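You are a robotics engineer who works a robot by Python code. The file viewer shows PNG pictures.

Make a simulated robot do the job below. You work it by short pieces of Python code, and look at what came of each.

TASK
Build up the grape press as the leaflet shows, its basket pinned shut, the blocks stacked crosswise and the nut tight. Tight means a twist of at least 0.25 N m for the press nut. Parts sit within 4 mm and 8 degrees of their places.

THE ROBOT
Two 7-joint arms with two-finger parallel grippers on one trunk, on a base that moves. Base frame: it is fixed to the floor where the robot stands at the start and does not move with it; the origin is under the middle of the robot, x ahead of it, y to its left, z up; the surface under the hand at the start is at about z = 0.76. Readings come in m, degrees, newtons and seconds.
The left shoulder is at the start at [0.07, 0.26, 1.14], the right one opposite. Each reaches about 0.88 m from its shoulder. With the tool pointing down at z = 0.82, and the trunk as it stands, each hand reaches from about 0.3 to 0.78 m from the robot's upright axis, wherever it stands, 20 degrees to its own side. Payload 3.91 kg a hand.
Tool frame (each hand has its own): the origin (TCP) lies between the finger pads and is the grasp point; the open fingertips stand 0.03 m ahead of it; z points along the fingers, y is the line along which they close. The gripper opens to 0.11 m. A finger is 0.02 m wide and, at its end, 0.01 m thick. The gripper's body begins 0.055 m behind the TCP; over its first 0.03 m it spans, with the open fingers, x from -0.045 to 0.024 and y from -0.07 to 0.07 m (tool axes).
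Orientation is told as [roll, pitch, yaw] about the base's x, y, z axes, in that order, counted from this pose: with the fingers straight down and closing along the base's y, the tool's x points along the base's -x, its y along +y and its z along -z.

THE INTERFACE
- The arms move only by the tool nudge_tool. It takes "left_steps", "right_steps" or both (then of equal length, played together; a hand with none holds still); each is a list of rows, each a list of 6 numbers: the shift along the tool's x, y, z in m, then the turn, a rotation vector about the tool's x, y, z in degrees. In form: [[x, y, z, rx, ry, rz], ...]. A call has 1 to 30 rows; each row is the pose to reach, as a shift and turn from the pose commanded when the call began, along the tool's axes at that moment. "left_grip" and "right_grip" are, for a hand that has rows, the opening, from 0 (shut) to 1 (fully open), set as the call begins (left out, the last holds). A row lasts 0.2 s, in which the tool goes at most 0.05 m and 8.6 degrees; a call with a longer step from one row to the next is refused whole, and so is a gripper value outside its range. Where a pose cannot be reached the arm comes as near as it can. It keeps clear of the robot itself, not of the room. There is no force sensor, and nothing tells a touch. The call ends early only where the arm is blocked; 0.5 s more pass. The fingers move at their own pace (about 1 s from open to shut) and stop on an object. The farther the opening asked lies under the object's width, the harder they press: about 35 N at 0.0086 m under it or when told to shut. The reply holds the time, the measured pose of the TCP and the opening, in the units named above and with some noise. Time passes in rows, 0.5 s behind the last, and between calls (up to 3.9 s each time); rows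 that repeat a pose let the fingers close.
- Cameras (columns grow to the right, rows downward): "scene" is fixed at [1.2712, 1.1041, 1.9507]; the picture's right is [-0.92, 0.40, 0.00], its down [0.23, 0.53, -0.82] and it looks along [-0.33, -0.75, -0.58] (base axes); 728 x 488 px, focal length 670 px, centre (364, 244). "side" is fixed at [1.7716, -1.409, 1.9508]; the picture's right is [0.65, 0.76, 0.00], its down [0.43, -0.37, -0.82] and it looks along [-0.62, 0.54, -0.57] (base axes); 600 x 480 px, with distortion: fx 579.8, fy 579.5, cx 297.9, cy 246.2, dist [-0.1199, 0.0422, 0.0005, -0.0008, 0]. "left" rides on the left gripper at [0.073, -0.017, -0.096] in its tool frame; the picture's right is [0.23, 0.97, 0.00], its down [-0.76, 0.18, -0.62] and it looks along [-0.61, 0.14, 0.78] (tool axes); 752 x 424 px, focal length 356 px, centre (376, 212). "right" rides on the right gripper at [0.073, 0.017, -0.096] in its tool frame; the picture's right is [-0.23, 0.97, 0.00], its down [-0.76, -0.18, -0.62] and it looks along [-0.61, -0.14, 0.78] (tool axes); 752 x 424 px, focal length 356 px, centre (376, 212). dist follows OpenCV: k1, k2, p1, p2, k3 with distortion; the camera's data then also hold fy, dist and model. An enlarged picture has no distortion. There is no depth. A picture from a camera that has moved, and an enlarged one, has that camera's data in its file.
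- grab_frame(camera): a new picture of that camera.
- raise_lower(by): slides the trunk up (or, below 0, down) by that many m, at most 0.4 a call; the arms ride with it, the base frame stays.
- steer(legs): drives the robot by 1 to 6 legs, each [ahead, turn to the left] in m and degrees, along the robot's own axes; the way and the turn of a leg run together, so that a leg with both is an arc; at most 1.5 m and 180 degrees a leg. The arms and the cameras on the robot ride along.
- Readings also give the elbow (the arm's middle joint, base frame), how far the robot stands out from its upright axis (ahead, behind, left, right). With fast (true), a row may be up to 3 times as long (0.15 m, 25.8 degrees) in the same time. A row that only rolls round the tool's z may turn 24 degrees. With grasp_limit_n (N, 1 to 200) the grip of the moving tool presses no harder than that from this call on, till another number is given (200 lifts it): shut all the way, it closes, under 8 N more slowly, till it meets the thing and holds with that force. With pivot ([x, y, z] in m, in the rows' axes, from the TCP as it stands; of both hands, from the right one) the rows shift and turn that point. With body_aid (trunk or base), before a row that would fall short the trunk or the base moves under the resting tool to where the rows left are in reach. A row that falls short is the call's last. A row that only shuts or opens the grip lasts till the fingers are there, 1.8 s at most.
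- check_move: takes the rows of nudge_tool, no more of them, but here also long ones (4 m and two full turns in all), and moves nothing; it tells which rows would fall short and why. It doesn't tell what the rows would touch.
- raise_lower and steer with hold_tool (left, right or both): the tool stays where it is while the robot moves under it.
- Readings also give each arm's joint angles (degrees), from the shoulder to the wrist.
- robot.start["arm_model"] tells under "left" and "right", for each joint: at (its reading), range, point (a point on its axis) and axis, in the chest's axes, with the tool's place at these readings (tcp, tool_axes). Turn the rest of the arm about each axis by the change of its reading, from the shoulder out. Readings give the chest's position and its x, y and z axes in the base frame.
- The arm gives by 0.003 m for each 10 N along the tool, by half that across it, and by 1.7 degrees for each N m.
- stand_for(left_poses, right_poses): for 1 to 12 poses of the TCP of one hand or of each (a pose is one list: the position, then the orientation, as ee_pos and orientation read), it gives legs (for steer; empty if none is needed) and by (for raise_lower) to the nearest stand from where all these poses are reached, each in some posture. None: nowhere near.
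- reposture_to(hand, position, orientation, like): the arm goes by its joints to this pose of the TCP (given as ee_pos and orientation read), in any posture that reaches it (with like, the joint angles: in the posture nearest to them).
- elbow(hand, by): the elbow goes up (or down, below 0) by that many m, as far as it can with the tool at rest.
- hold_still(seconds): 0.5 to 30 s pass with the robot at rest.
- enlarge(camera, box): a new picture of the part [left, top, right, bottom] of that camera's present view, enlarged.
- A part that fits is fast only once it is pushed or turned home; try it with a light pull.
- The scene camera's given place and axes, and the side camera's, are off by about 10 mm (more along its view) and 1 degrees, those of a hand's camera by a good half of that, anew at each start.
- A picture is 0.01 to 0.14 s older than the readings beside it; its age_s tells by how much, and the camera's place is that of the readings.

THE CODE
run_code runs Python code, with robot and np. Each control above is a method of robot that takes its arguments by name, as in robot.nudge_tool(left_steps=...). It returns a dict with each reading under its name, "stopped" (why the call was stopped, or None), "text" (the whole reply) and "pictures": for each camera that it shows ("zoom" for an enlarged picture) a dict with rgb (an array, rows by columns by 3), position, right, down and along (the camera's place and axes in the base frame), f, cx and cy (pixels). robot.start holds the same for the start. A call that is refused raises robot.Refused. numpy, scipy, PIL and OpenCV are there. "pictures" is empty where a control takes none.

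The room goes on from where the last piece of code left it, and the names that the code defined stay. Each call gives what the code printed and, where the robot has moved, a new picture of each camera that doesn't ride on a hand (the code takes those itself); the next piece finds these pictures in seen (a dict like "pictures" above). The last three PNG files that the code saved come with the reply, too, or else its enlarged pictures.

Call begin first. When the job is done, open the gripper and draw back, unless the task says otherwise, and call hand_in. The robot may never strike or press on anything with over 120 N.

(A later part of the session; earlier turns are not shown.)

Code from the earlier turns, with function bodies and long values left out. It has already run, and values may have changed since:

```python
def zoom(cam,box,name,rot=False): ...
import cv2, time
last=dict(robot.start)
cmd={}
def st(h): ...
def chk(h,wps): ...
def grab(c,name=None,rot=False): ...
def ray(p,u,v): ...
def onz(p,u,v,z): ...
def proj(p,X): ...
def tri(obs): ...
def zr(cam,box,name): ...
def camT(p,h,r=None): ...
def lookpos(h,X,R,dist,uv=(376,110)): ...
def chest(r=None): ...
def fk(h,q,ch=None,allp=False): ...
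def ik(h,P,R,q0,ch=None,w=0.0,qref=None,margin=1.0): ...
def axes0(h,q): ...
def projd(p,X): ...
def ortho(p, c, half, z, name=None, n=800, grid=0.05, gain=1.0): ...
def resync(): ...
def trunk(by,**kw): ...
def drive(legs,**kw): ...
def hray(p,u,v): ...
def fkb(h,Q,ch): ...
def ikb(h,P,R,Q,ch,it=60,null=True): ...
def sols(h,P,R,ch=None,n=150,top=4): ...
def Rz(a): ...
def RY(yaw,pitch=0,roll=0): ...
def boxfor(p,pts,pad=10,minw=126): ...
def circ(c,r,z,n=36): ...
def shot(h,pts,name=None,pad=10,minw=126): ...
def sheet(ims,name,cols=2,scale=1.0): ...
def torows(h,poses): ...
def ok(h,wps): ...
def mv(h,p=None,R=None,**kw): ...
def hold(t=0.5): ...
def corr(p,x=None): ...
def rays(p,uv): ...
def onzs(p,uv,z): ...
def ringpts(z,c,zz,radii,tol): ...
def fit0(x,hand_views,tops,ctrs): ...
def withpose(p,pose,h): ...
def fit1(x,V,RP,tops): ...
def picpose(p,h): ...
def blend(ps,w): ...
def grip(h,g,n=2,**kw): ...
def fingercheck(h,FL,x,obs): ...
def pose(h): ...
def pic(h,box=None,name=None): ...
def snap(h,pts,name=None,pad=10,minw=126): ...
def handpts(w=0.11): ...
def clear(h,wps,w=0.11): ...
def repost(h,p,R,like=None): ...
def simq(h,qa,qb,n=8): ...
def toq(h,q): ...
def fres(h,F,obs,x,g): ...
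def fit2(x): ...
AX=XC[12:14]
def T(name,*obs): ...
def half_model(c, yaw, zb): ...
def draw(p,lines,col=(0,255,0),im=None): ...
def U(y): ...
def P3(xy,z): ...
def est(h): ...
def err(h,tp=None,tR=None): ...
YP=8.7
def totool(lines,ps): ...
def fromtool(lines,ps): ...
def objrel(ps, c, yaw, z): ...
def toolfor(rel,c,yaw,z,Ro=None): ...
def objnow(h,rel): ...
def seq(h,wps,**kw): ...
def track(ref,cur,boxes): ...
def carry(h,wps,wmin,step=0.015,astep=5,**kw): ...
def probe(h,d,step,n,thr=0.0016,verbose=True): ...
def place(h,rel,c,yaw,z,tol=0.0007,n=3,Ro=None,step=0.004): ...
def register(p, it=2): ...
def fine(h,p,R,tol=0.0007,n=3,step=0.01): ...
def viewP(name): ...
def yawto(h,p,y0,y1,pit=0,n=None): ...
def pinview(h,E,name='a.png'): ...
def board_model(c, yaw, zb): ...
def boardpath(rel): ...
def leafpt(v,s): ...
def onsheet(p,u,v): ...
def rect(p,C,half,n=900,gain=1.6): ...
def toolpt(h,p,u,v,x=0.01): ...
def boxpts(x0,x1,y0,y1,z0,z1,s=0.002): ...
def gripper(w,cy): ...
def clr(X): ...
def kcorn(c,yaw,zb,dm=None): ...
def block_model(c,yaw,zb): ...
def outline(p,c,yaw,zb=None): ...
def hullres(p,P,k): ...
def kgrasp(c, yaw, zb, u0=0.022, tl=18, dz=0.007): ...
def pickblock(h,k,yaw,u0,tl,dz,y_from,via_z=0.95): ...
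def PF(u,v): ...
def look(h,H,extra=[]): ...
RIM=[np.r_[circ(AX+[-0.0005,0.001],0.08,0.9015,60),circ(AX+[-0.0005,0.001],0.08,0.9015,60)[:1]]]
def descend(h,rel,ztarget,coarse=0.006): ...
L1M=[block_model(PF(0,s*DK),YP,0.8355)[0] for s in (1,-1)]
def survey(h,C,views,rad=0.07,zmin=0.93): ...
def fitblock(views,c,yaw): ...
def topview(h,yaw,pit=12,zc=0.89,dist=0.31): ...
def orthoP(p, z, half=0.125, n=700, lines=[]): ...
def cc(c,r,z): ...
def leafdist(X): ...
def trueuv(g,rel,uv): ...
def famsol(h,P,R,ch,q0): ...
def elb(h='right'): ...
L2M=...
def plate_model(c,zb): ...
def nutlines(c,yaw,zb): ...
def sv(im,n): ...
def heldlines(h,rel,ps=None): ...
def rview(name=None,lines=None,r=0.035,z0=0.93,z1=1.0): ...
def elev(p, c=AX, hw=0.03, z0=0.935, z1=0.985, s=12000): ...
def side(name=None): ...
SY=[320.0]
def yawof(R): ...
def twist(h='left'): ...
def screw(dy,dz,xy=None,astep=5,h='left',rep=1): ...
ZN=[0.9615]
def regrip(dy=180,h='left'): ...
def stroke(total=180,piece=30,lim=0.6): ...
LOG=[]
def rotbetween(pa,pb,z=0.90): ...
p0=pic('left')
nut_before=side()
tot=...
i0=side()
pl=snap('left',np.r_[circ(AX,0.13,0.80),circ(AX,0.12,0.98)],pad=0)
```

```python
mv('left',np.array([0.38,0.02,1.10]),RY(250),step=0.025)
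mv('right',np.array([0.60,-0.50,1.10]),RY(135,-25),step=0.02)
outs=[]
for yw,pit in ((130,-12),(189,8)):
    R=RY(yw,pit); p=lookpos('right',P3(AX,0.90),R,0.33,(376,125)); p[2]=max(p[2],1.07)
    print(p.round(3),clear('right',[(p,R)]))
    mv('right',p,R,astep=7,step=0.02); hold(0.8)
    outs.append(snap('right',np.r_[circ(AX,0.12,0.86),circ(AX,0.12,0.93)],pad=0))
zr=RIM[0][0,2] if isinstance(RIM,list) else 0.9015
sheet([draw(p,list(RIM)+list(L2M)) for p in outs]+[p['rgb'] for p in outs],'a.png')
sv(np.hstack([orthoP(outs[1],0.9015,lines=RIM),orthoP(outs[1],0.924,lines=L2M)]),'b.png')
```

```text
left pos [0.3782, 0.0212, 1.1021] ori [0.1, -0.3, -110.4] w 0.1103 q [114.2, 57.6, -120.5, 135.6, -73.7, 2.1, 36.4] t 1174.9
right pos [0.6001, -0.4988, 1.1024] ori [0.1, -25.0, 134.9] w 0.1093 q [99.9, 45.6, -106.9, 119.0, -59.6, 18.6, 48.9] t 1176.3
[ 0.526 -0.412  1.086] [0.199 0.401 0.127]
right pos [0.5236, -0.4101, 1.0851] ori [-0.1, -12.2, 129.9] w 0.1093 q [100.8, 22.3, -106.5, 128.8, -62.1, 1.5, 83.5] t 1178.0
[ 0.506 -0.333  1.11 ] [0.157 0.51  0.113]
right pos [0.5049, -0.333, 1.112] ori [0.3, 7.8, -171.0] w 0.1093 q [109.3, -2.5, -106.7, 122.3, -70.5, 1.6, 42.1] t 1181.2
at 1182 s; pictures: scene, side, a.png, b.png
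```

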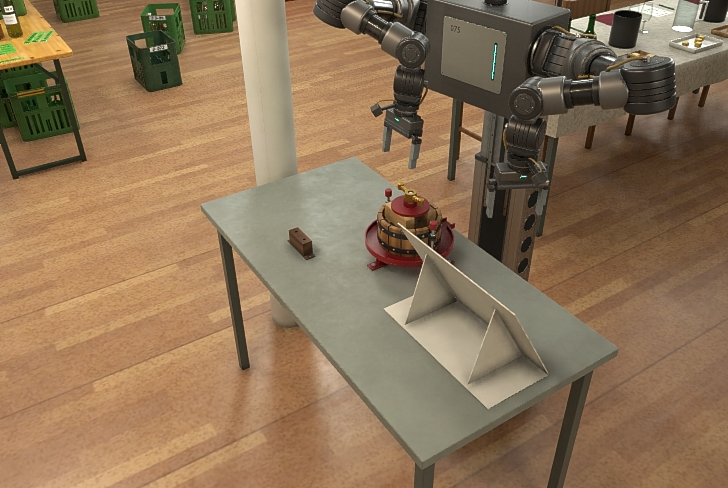

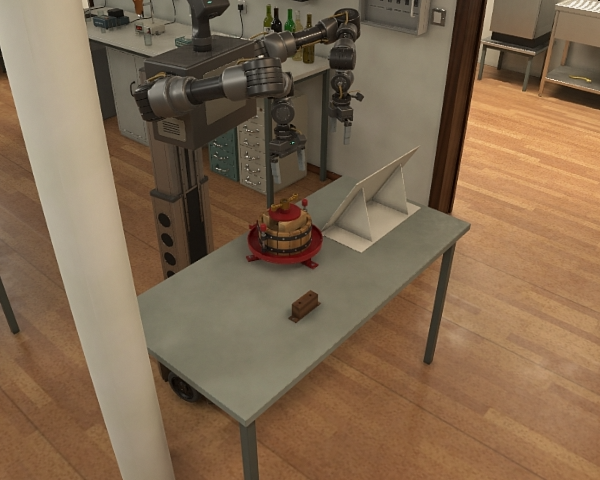

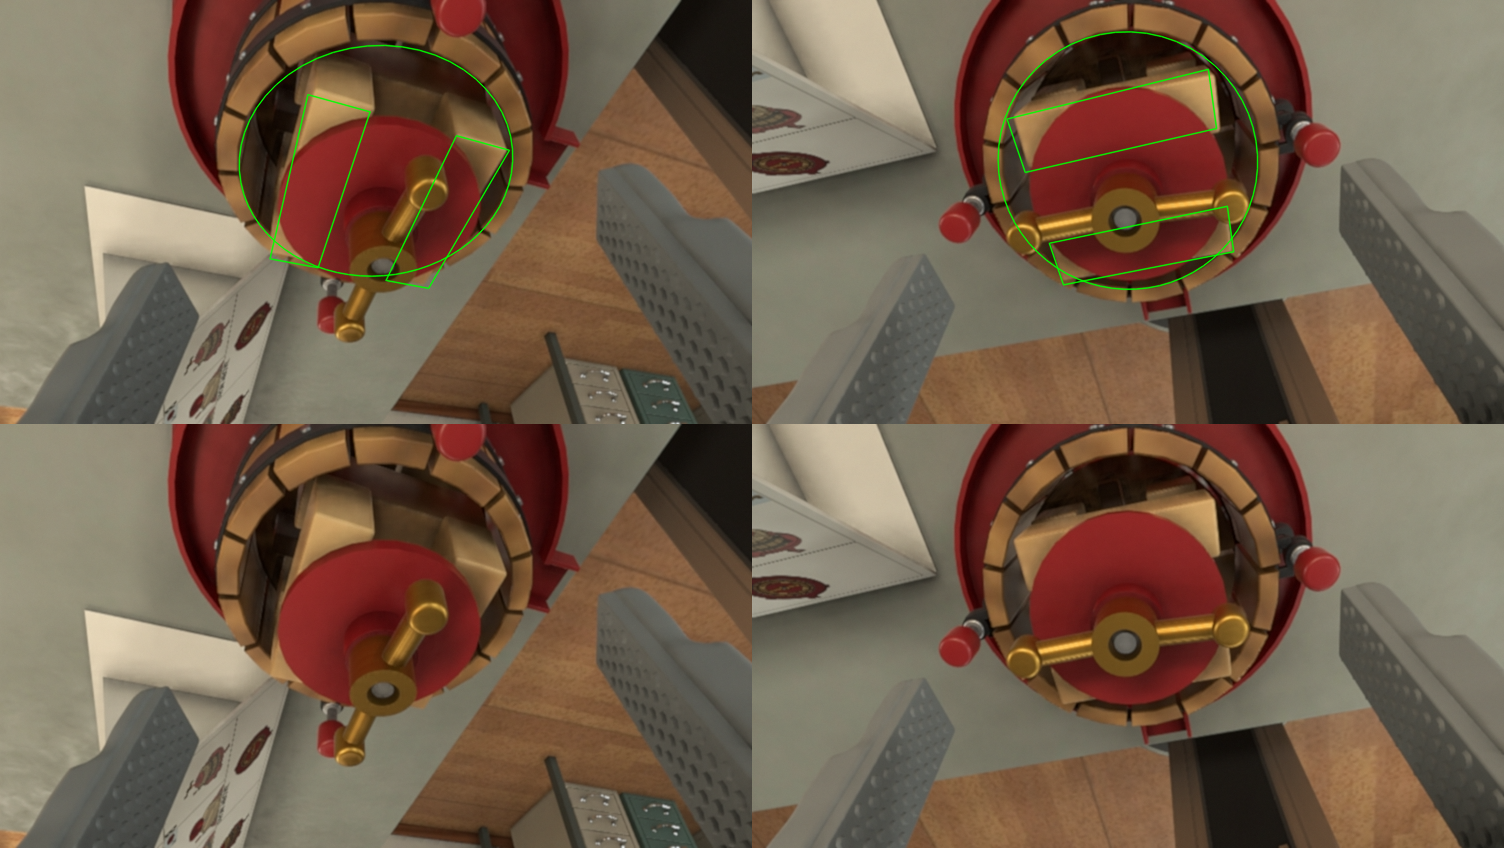

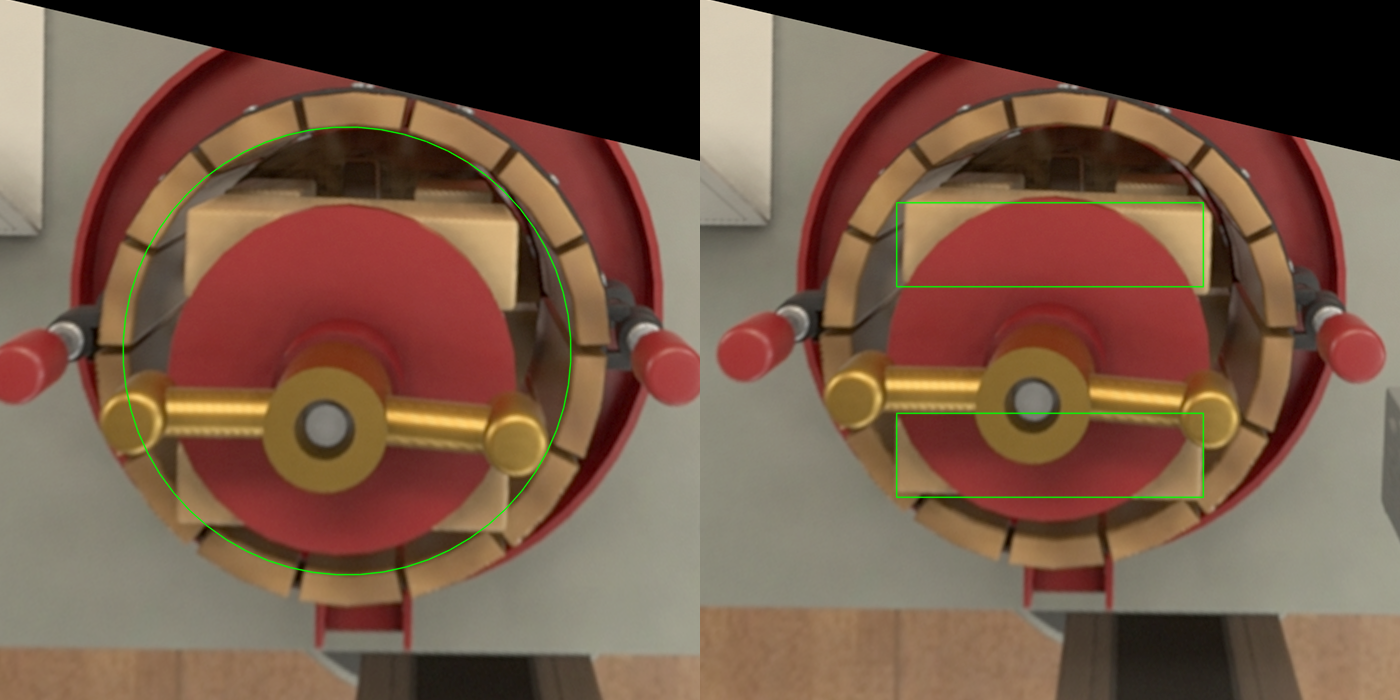

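```python
print([l.round(4).tolist() for l in L2M]); print([ (Rz(-YP)@(l-P3(AX,0)).T).T.round(4).tolist() for l in L2M]); print([ (Rz(-YP)@(l-P3(AX,0)).T).T.round(4).tolist() for l in L1M])
BV=[]
for yw,pit,dist in ((189,8,0.27),(189,-15,0.27),(110,5,0.27),(270,5,0.27)):
    R=RY(yw,pit); p=lookpos('right',P3(AX,0.924),R,dist,(376,125)); p[2]=max(p[2],1.06)
    c=clear('right',[(p,R)]); print(p.round(3),c)
    if c.min()<0.04: continue
    if yw==270: mv('right',None,RY(190,5))
    if not ok('right',[(p,R)]): continue
    mv('right',p,R,astep=7,step=0.02); hold(1.0)
    BV.append(snap('right',np.concatenate(L2M),pad=8))
zb=L2M[0][0,2]
sheet([orthoP(p,zb,half=0.075,n=750,lines=L2M) for p in BV],'a.png')
```

```text
[[[0.5313, -0.3703, 0.9265], [0.5016, -0.3749, 0.9265], [0.4851, -0.2666, 0.9265], [0.5147, -0.2621, 0.9265], [0.5313, -0.3703, 0.9265]], [[0.457, -0.3817, 0.9265], [0.4273, -0.3862, 0.9265], [0.4107, -0.278, 0.9265], [0.4404, -0.2735, 0.9265], [0.457, -0.3817, 0.9265]]]
[[[0.0526, -0.0548, 0.9265], [0.0226, -0.0547, 0.9265], [0.0226, 0.0548, 0.9265], [0.0526, 0.0547, 0.9265], [0.0526, -0.0548, 0.9265]], [[-0.0226, -0.0548, 0.9265], [-0.0526, -0.0547, 0.9265], [-0.0526, 0.0548, 0.9265], [-0.0226, 0.0547, 0.9265], [-0.0226, -0.0548, 0.9265]]]
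[[[-0.0547, 0.0226, 0.8815], [-0.0547, 0.0526, 0.8815], [0.0547, 0.0526, 0.8815], [0.0547, 0.0226, 0.8815], [-0.0547, 0.0226, 0.8815]], [[-0.0547, -0.0526, 0.8815], [-0.0547, -0.0226, 0.8815], [0.0547, -0.0226, 0.8815], [0.0547, -0.0526, 0.8815], [-0.0547, -0.0526, 0.8815]]]
[ 0.488 -0.33   1.077] [0.153 0.622 0.087]
right pos [0.4861, -0.3268, 1.0784] ori [0.3, 7.8, -171.1] w 0.1093 q [105.2, -5.9, -109.0, 122.0, -70.4, -3.0, 45.1] t 1182.7
[ 0.546 -0.321  1.06 ] [0.111 0.623 0.086]
right pos [0.5443, -0.3183, 1.0617] ori [-0.1, -15.0, -170.8] w 0.1093 q [98.8, 3.2, -110.6, 98.1, -65.1, 20.5, 14.3] t 1185.1
[ 0.471 -0.35   1.076] [0.112 0.589 0.087]
right pos [0.47, -0.348, 1.0768] ori [-0.3, 5.0, 109.8] w 0.1093 q [104.7, -5.2, -109.1, 122.2, -69.5, 4.4, 123.4] t 1188.9
[ 0.48  -0.3    1.076] [0.139 0.596 0.085]
right pos [0.4707, -0.3471, 1.0755] ori [0.1, 5.2, -170.2] w 0.1093 q [107.0, -5.1, -111.3, 126.8, -65.6, -2.7, 47.1] t 1192.8
right pos [0.4792, -0.2983, 1.0758] ori [0.1, 4.9, -89.8] w 0.1093 q [107.4, -5.2, -112.5, 117.4, -57.8, 1.2, -41.8] t 1195.6
at 1197 s; pictures: scene, side, a.png
```

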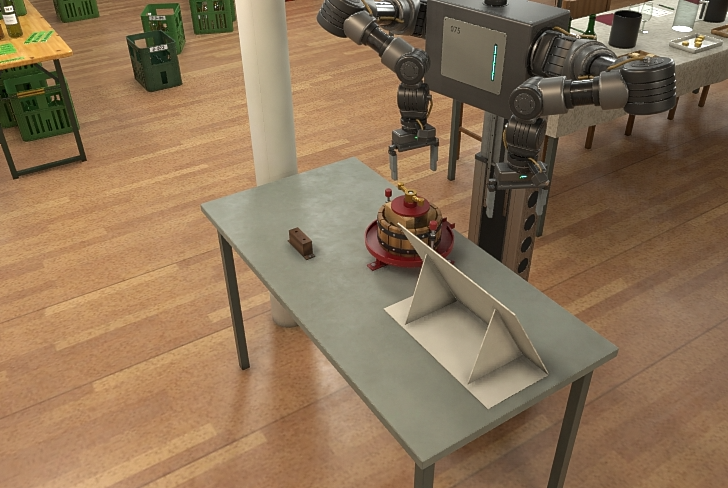

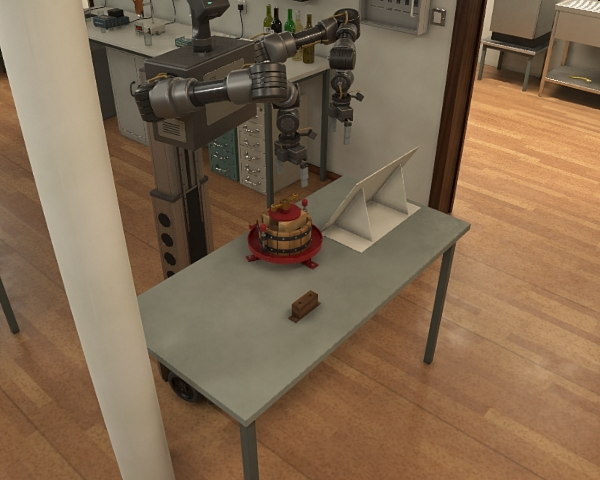

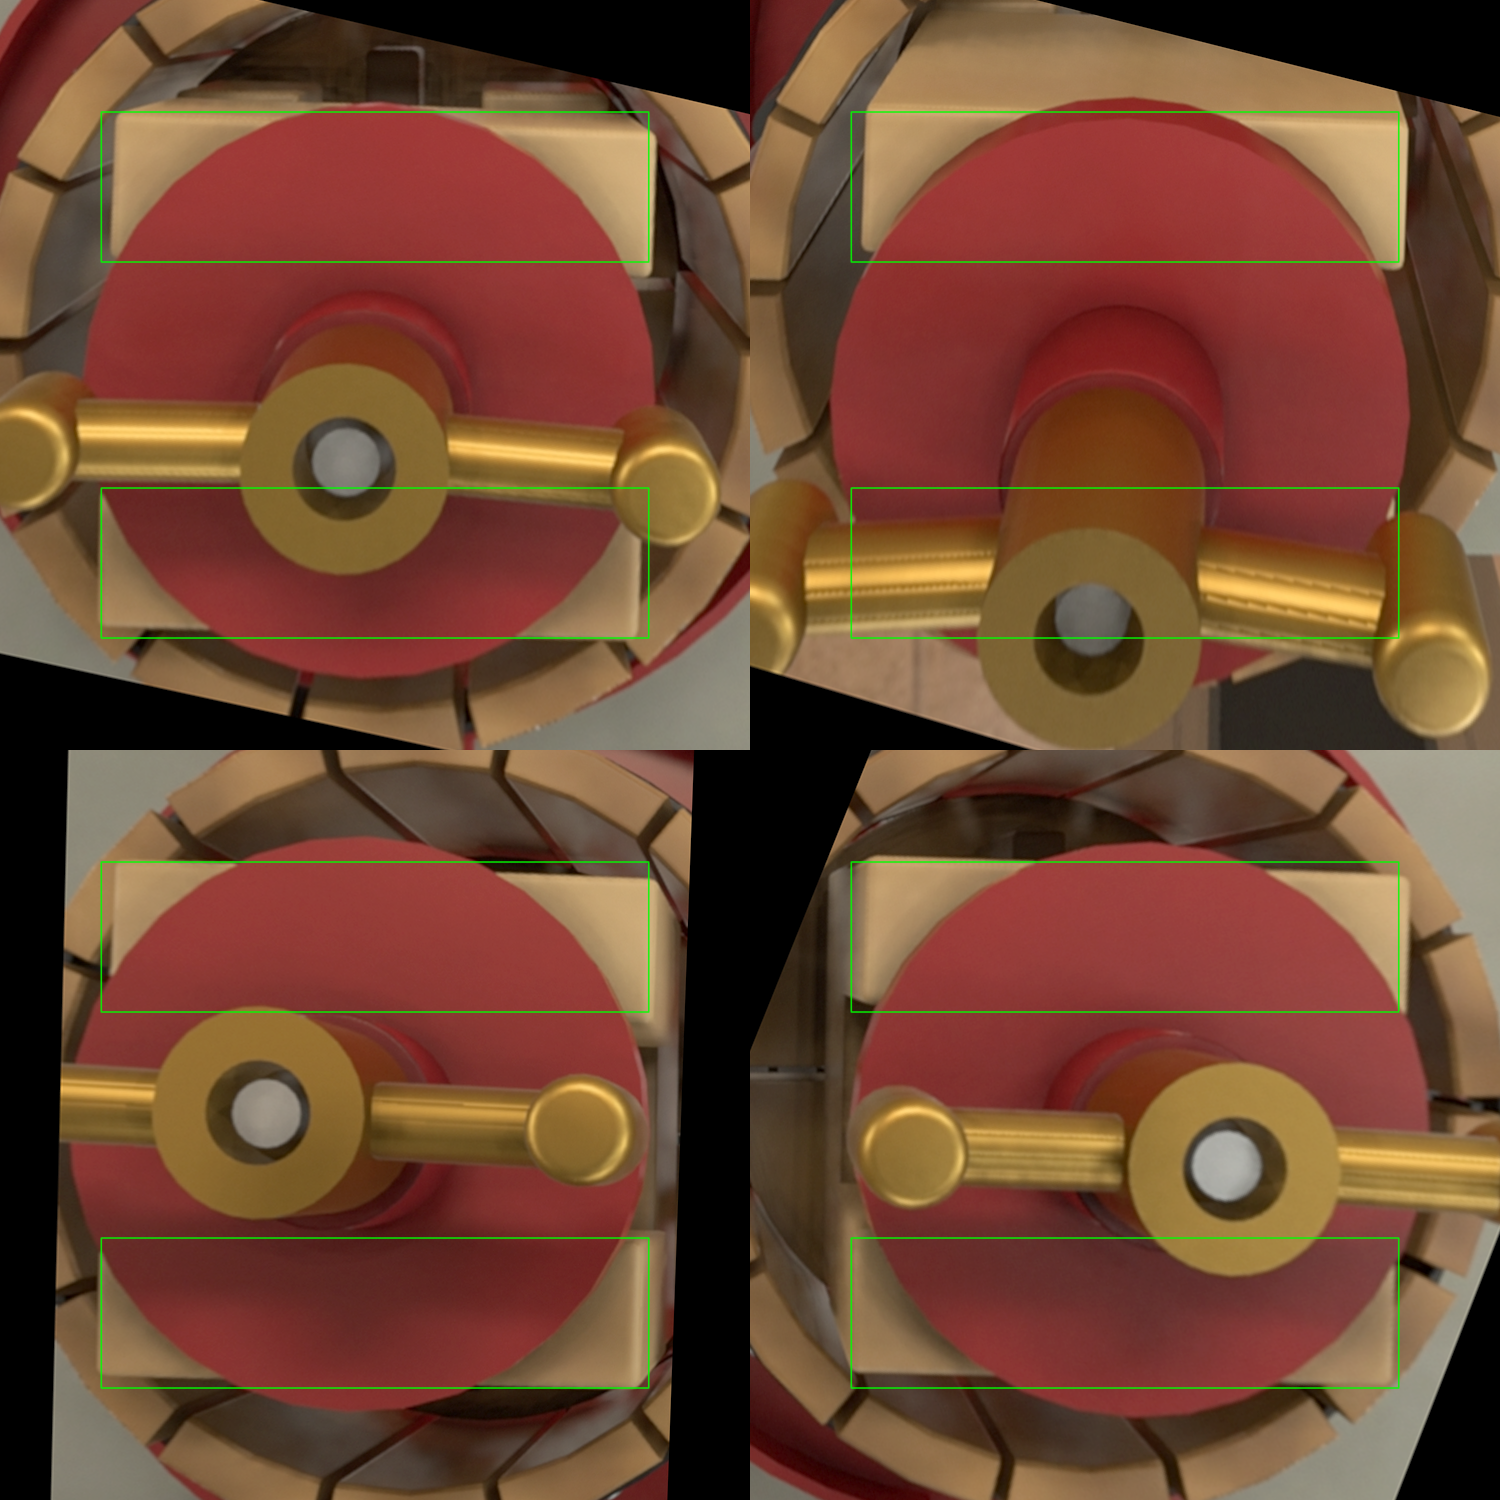

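```python
sheet([orthoP(p,0.8805,half=0.075,n=600,lines=L1M) for p in (outs[1],BV[0],BV[2],BV[3])],'a.png')
mv('right',np.array([0.50,-0.40,1.12]),RY(210),step=0.02)
mv('right',np.array([0.55,-0.62,1.12]),RY(150),step=0.025)
grip('right',1.0,2); grip('left',1.0,2); hold(3.0)
z1=zoom('side',[250,180,330,272],'b.png'); z2=zoom('scene',[360,172,460,275],'c.png'); st('left'); st('right')
```

```text
right pos [0.498, -0.3973, 1.1204] ori [0.1, 0.1, -149.9] w 0.1093 q [112.7, 7.9, -110.0, 131.9, -63.0, 6.2, 19.5] t 1199.1
CHECK: right hand would fall short: row 3, 4 (row 3: joint 3, 4 at its end (1 is at the shoulder); short by 0.01 m and 3.0 degrees; the last pose is in reach with the trunk moved by 0.05 m; with body_aid the robot looks for a place from which the rows are in reach)
Traceback (most recent call last):
  File "code148", line 3, in <module>
    mv('right',np.array([0.55,-0.62,1.12]),RY(150),step=0.025)
    ~~^^^^^^^^^^^^^^^^^^^^^^^^^^^^^^^^^^^^^^^^^^^^^^^^^^^^^^^^
  File "code20", line 20, in mv
    if not ok(h,[(p,R)]): raise RuntimeError('unreachable')
                          ^^^^^^^^^^^^^^^^^^^^^^^^^^^^^^^^^
RuntimeError: unreachable
at 1199 s; pictures: scene, side, a.png
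```

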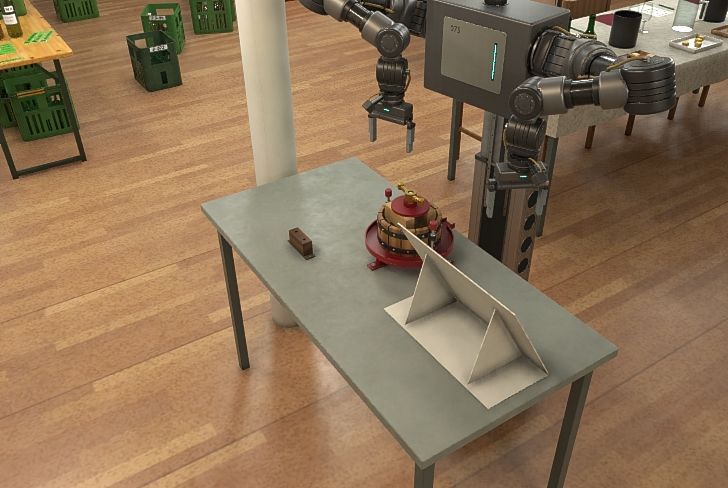

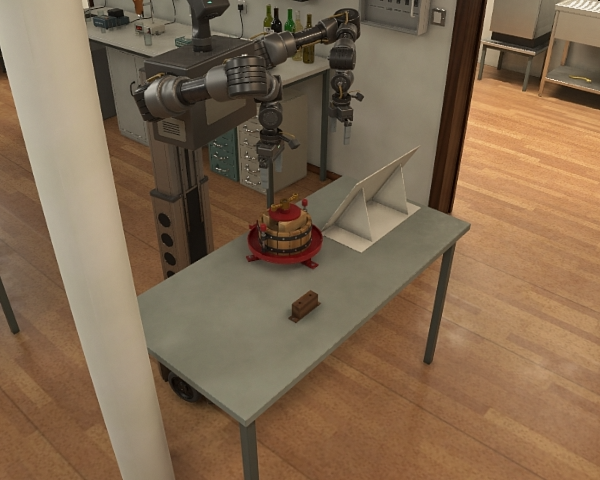

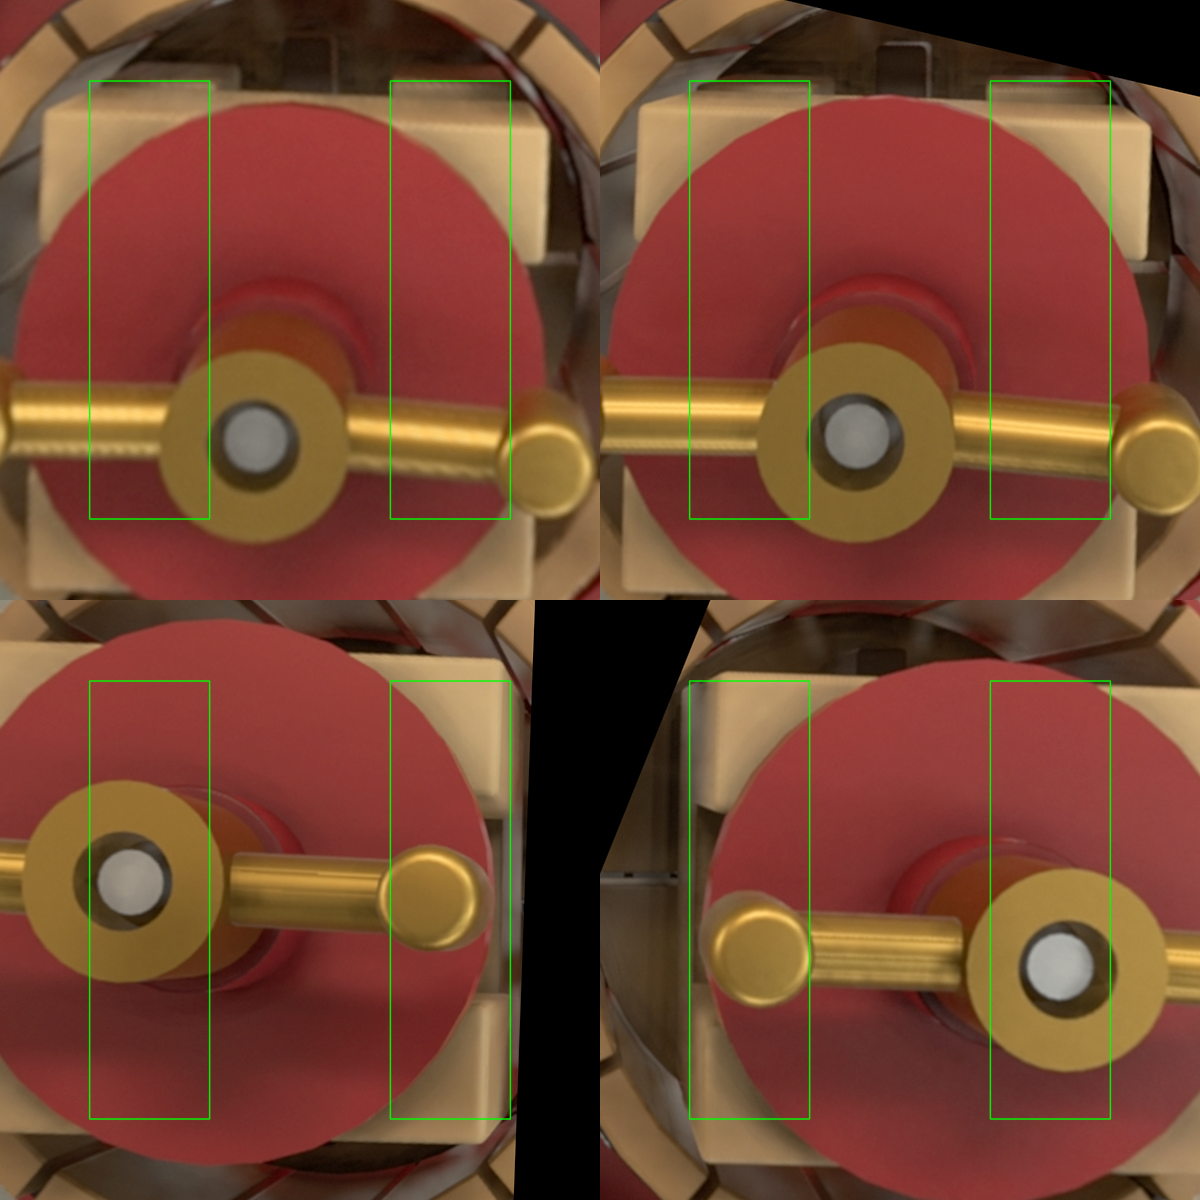

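```python
mv('right',np.array([0.64,-0.55,1.08]),RY(160),step=0.025)
grip('right',1.0,2); grip('left',1.0,2); hold(3.0)
z1=zoom('side',[245,175,345,275],'b.png'); z2=zoom('scene',[355,170,465,280],'c.png'); st('left'); st('right')
```

```text
right pos [0.6365, -0.5476, 1.0812] ori [0.1, -0.1, 159.9] w 0.1093 q [109.8, 37.0, -122.4, 122.2, -64.8, 3.1, 29.6] t 1201.4
left pos [0.3774, 0.0232, 1.1022] ori [0.3, -0.5, -110.4] w 0.1103 q [114.1, 57.6, -120.5, 135.6, -73.7, 2.1, 36.4] t 1205.4
right pos [0.6364, -0.5476, 1.0814] ori [0.0, -0.1, 160.0] w 0.1093 q [109.8, 37.0, -122.4, 122.3, -64.8, 3.0, 29.6] t 1205.4
at 1205 s; pictures: scene, side, b.png, c.png
```

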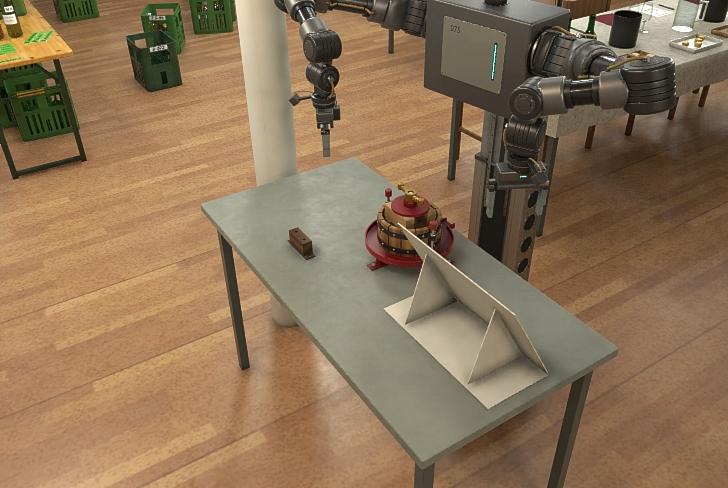

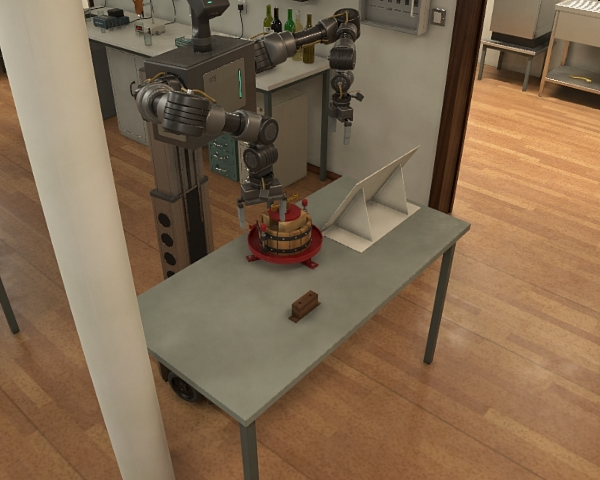

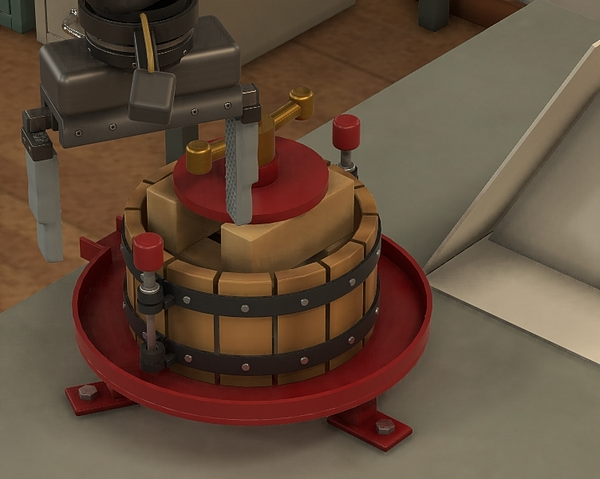

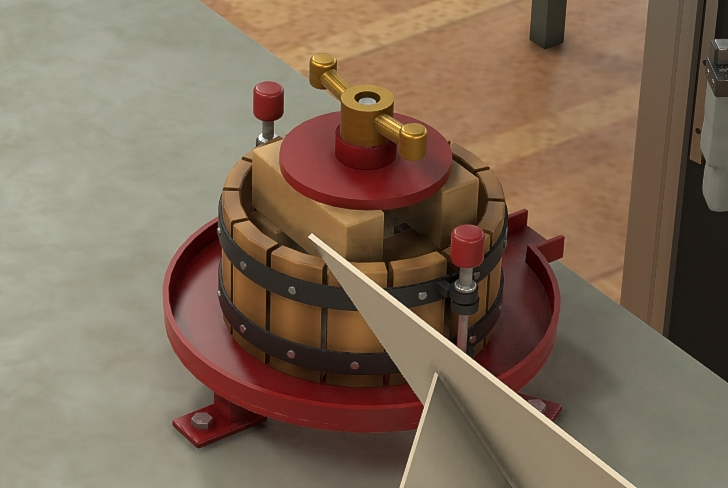

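Request:
hand_in()

```text
Handed in.
```

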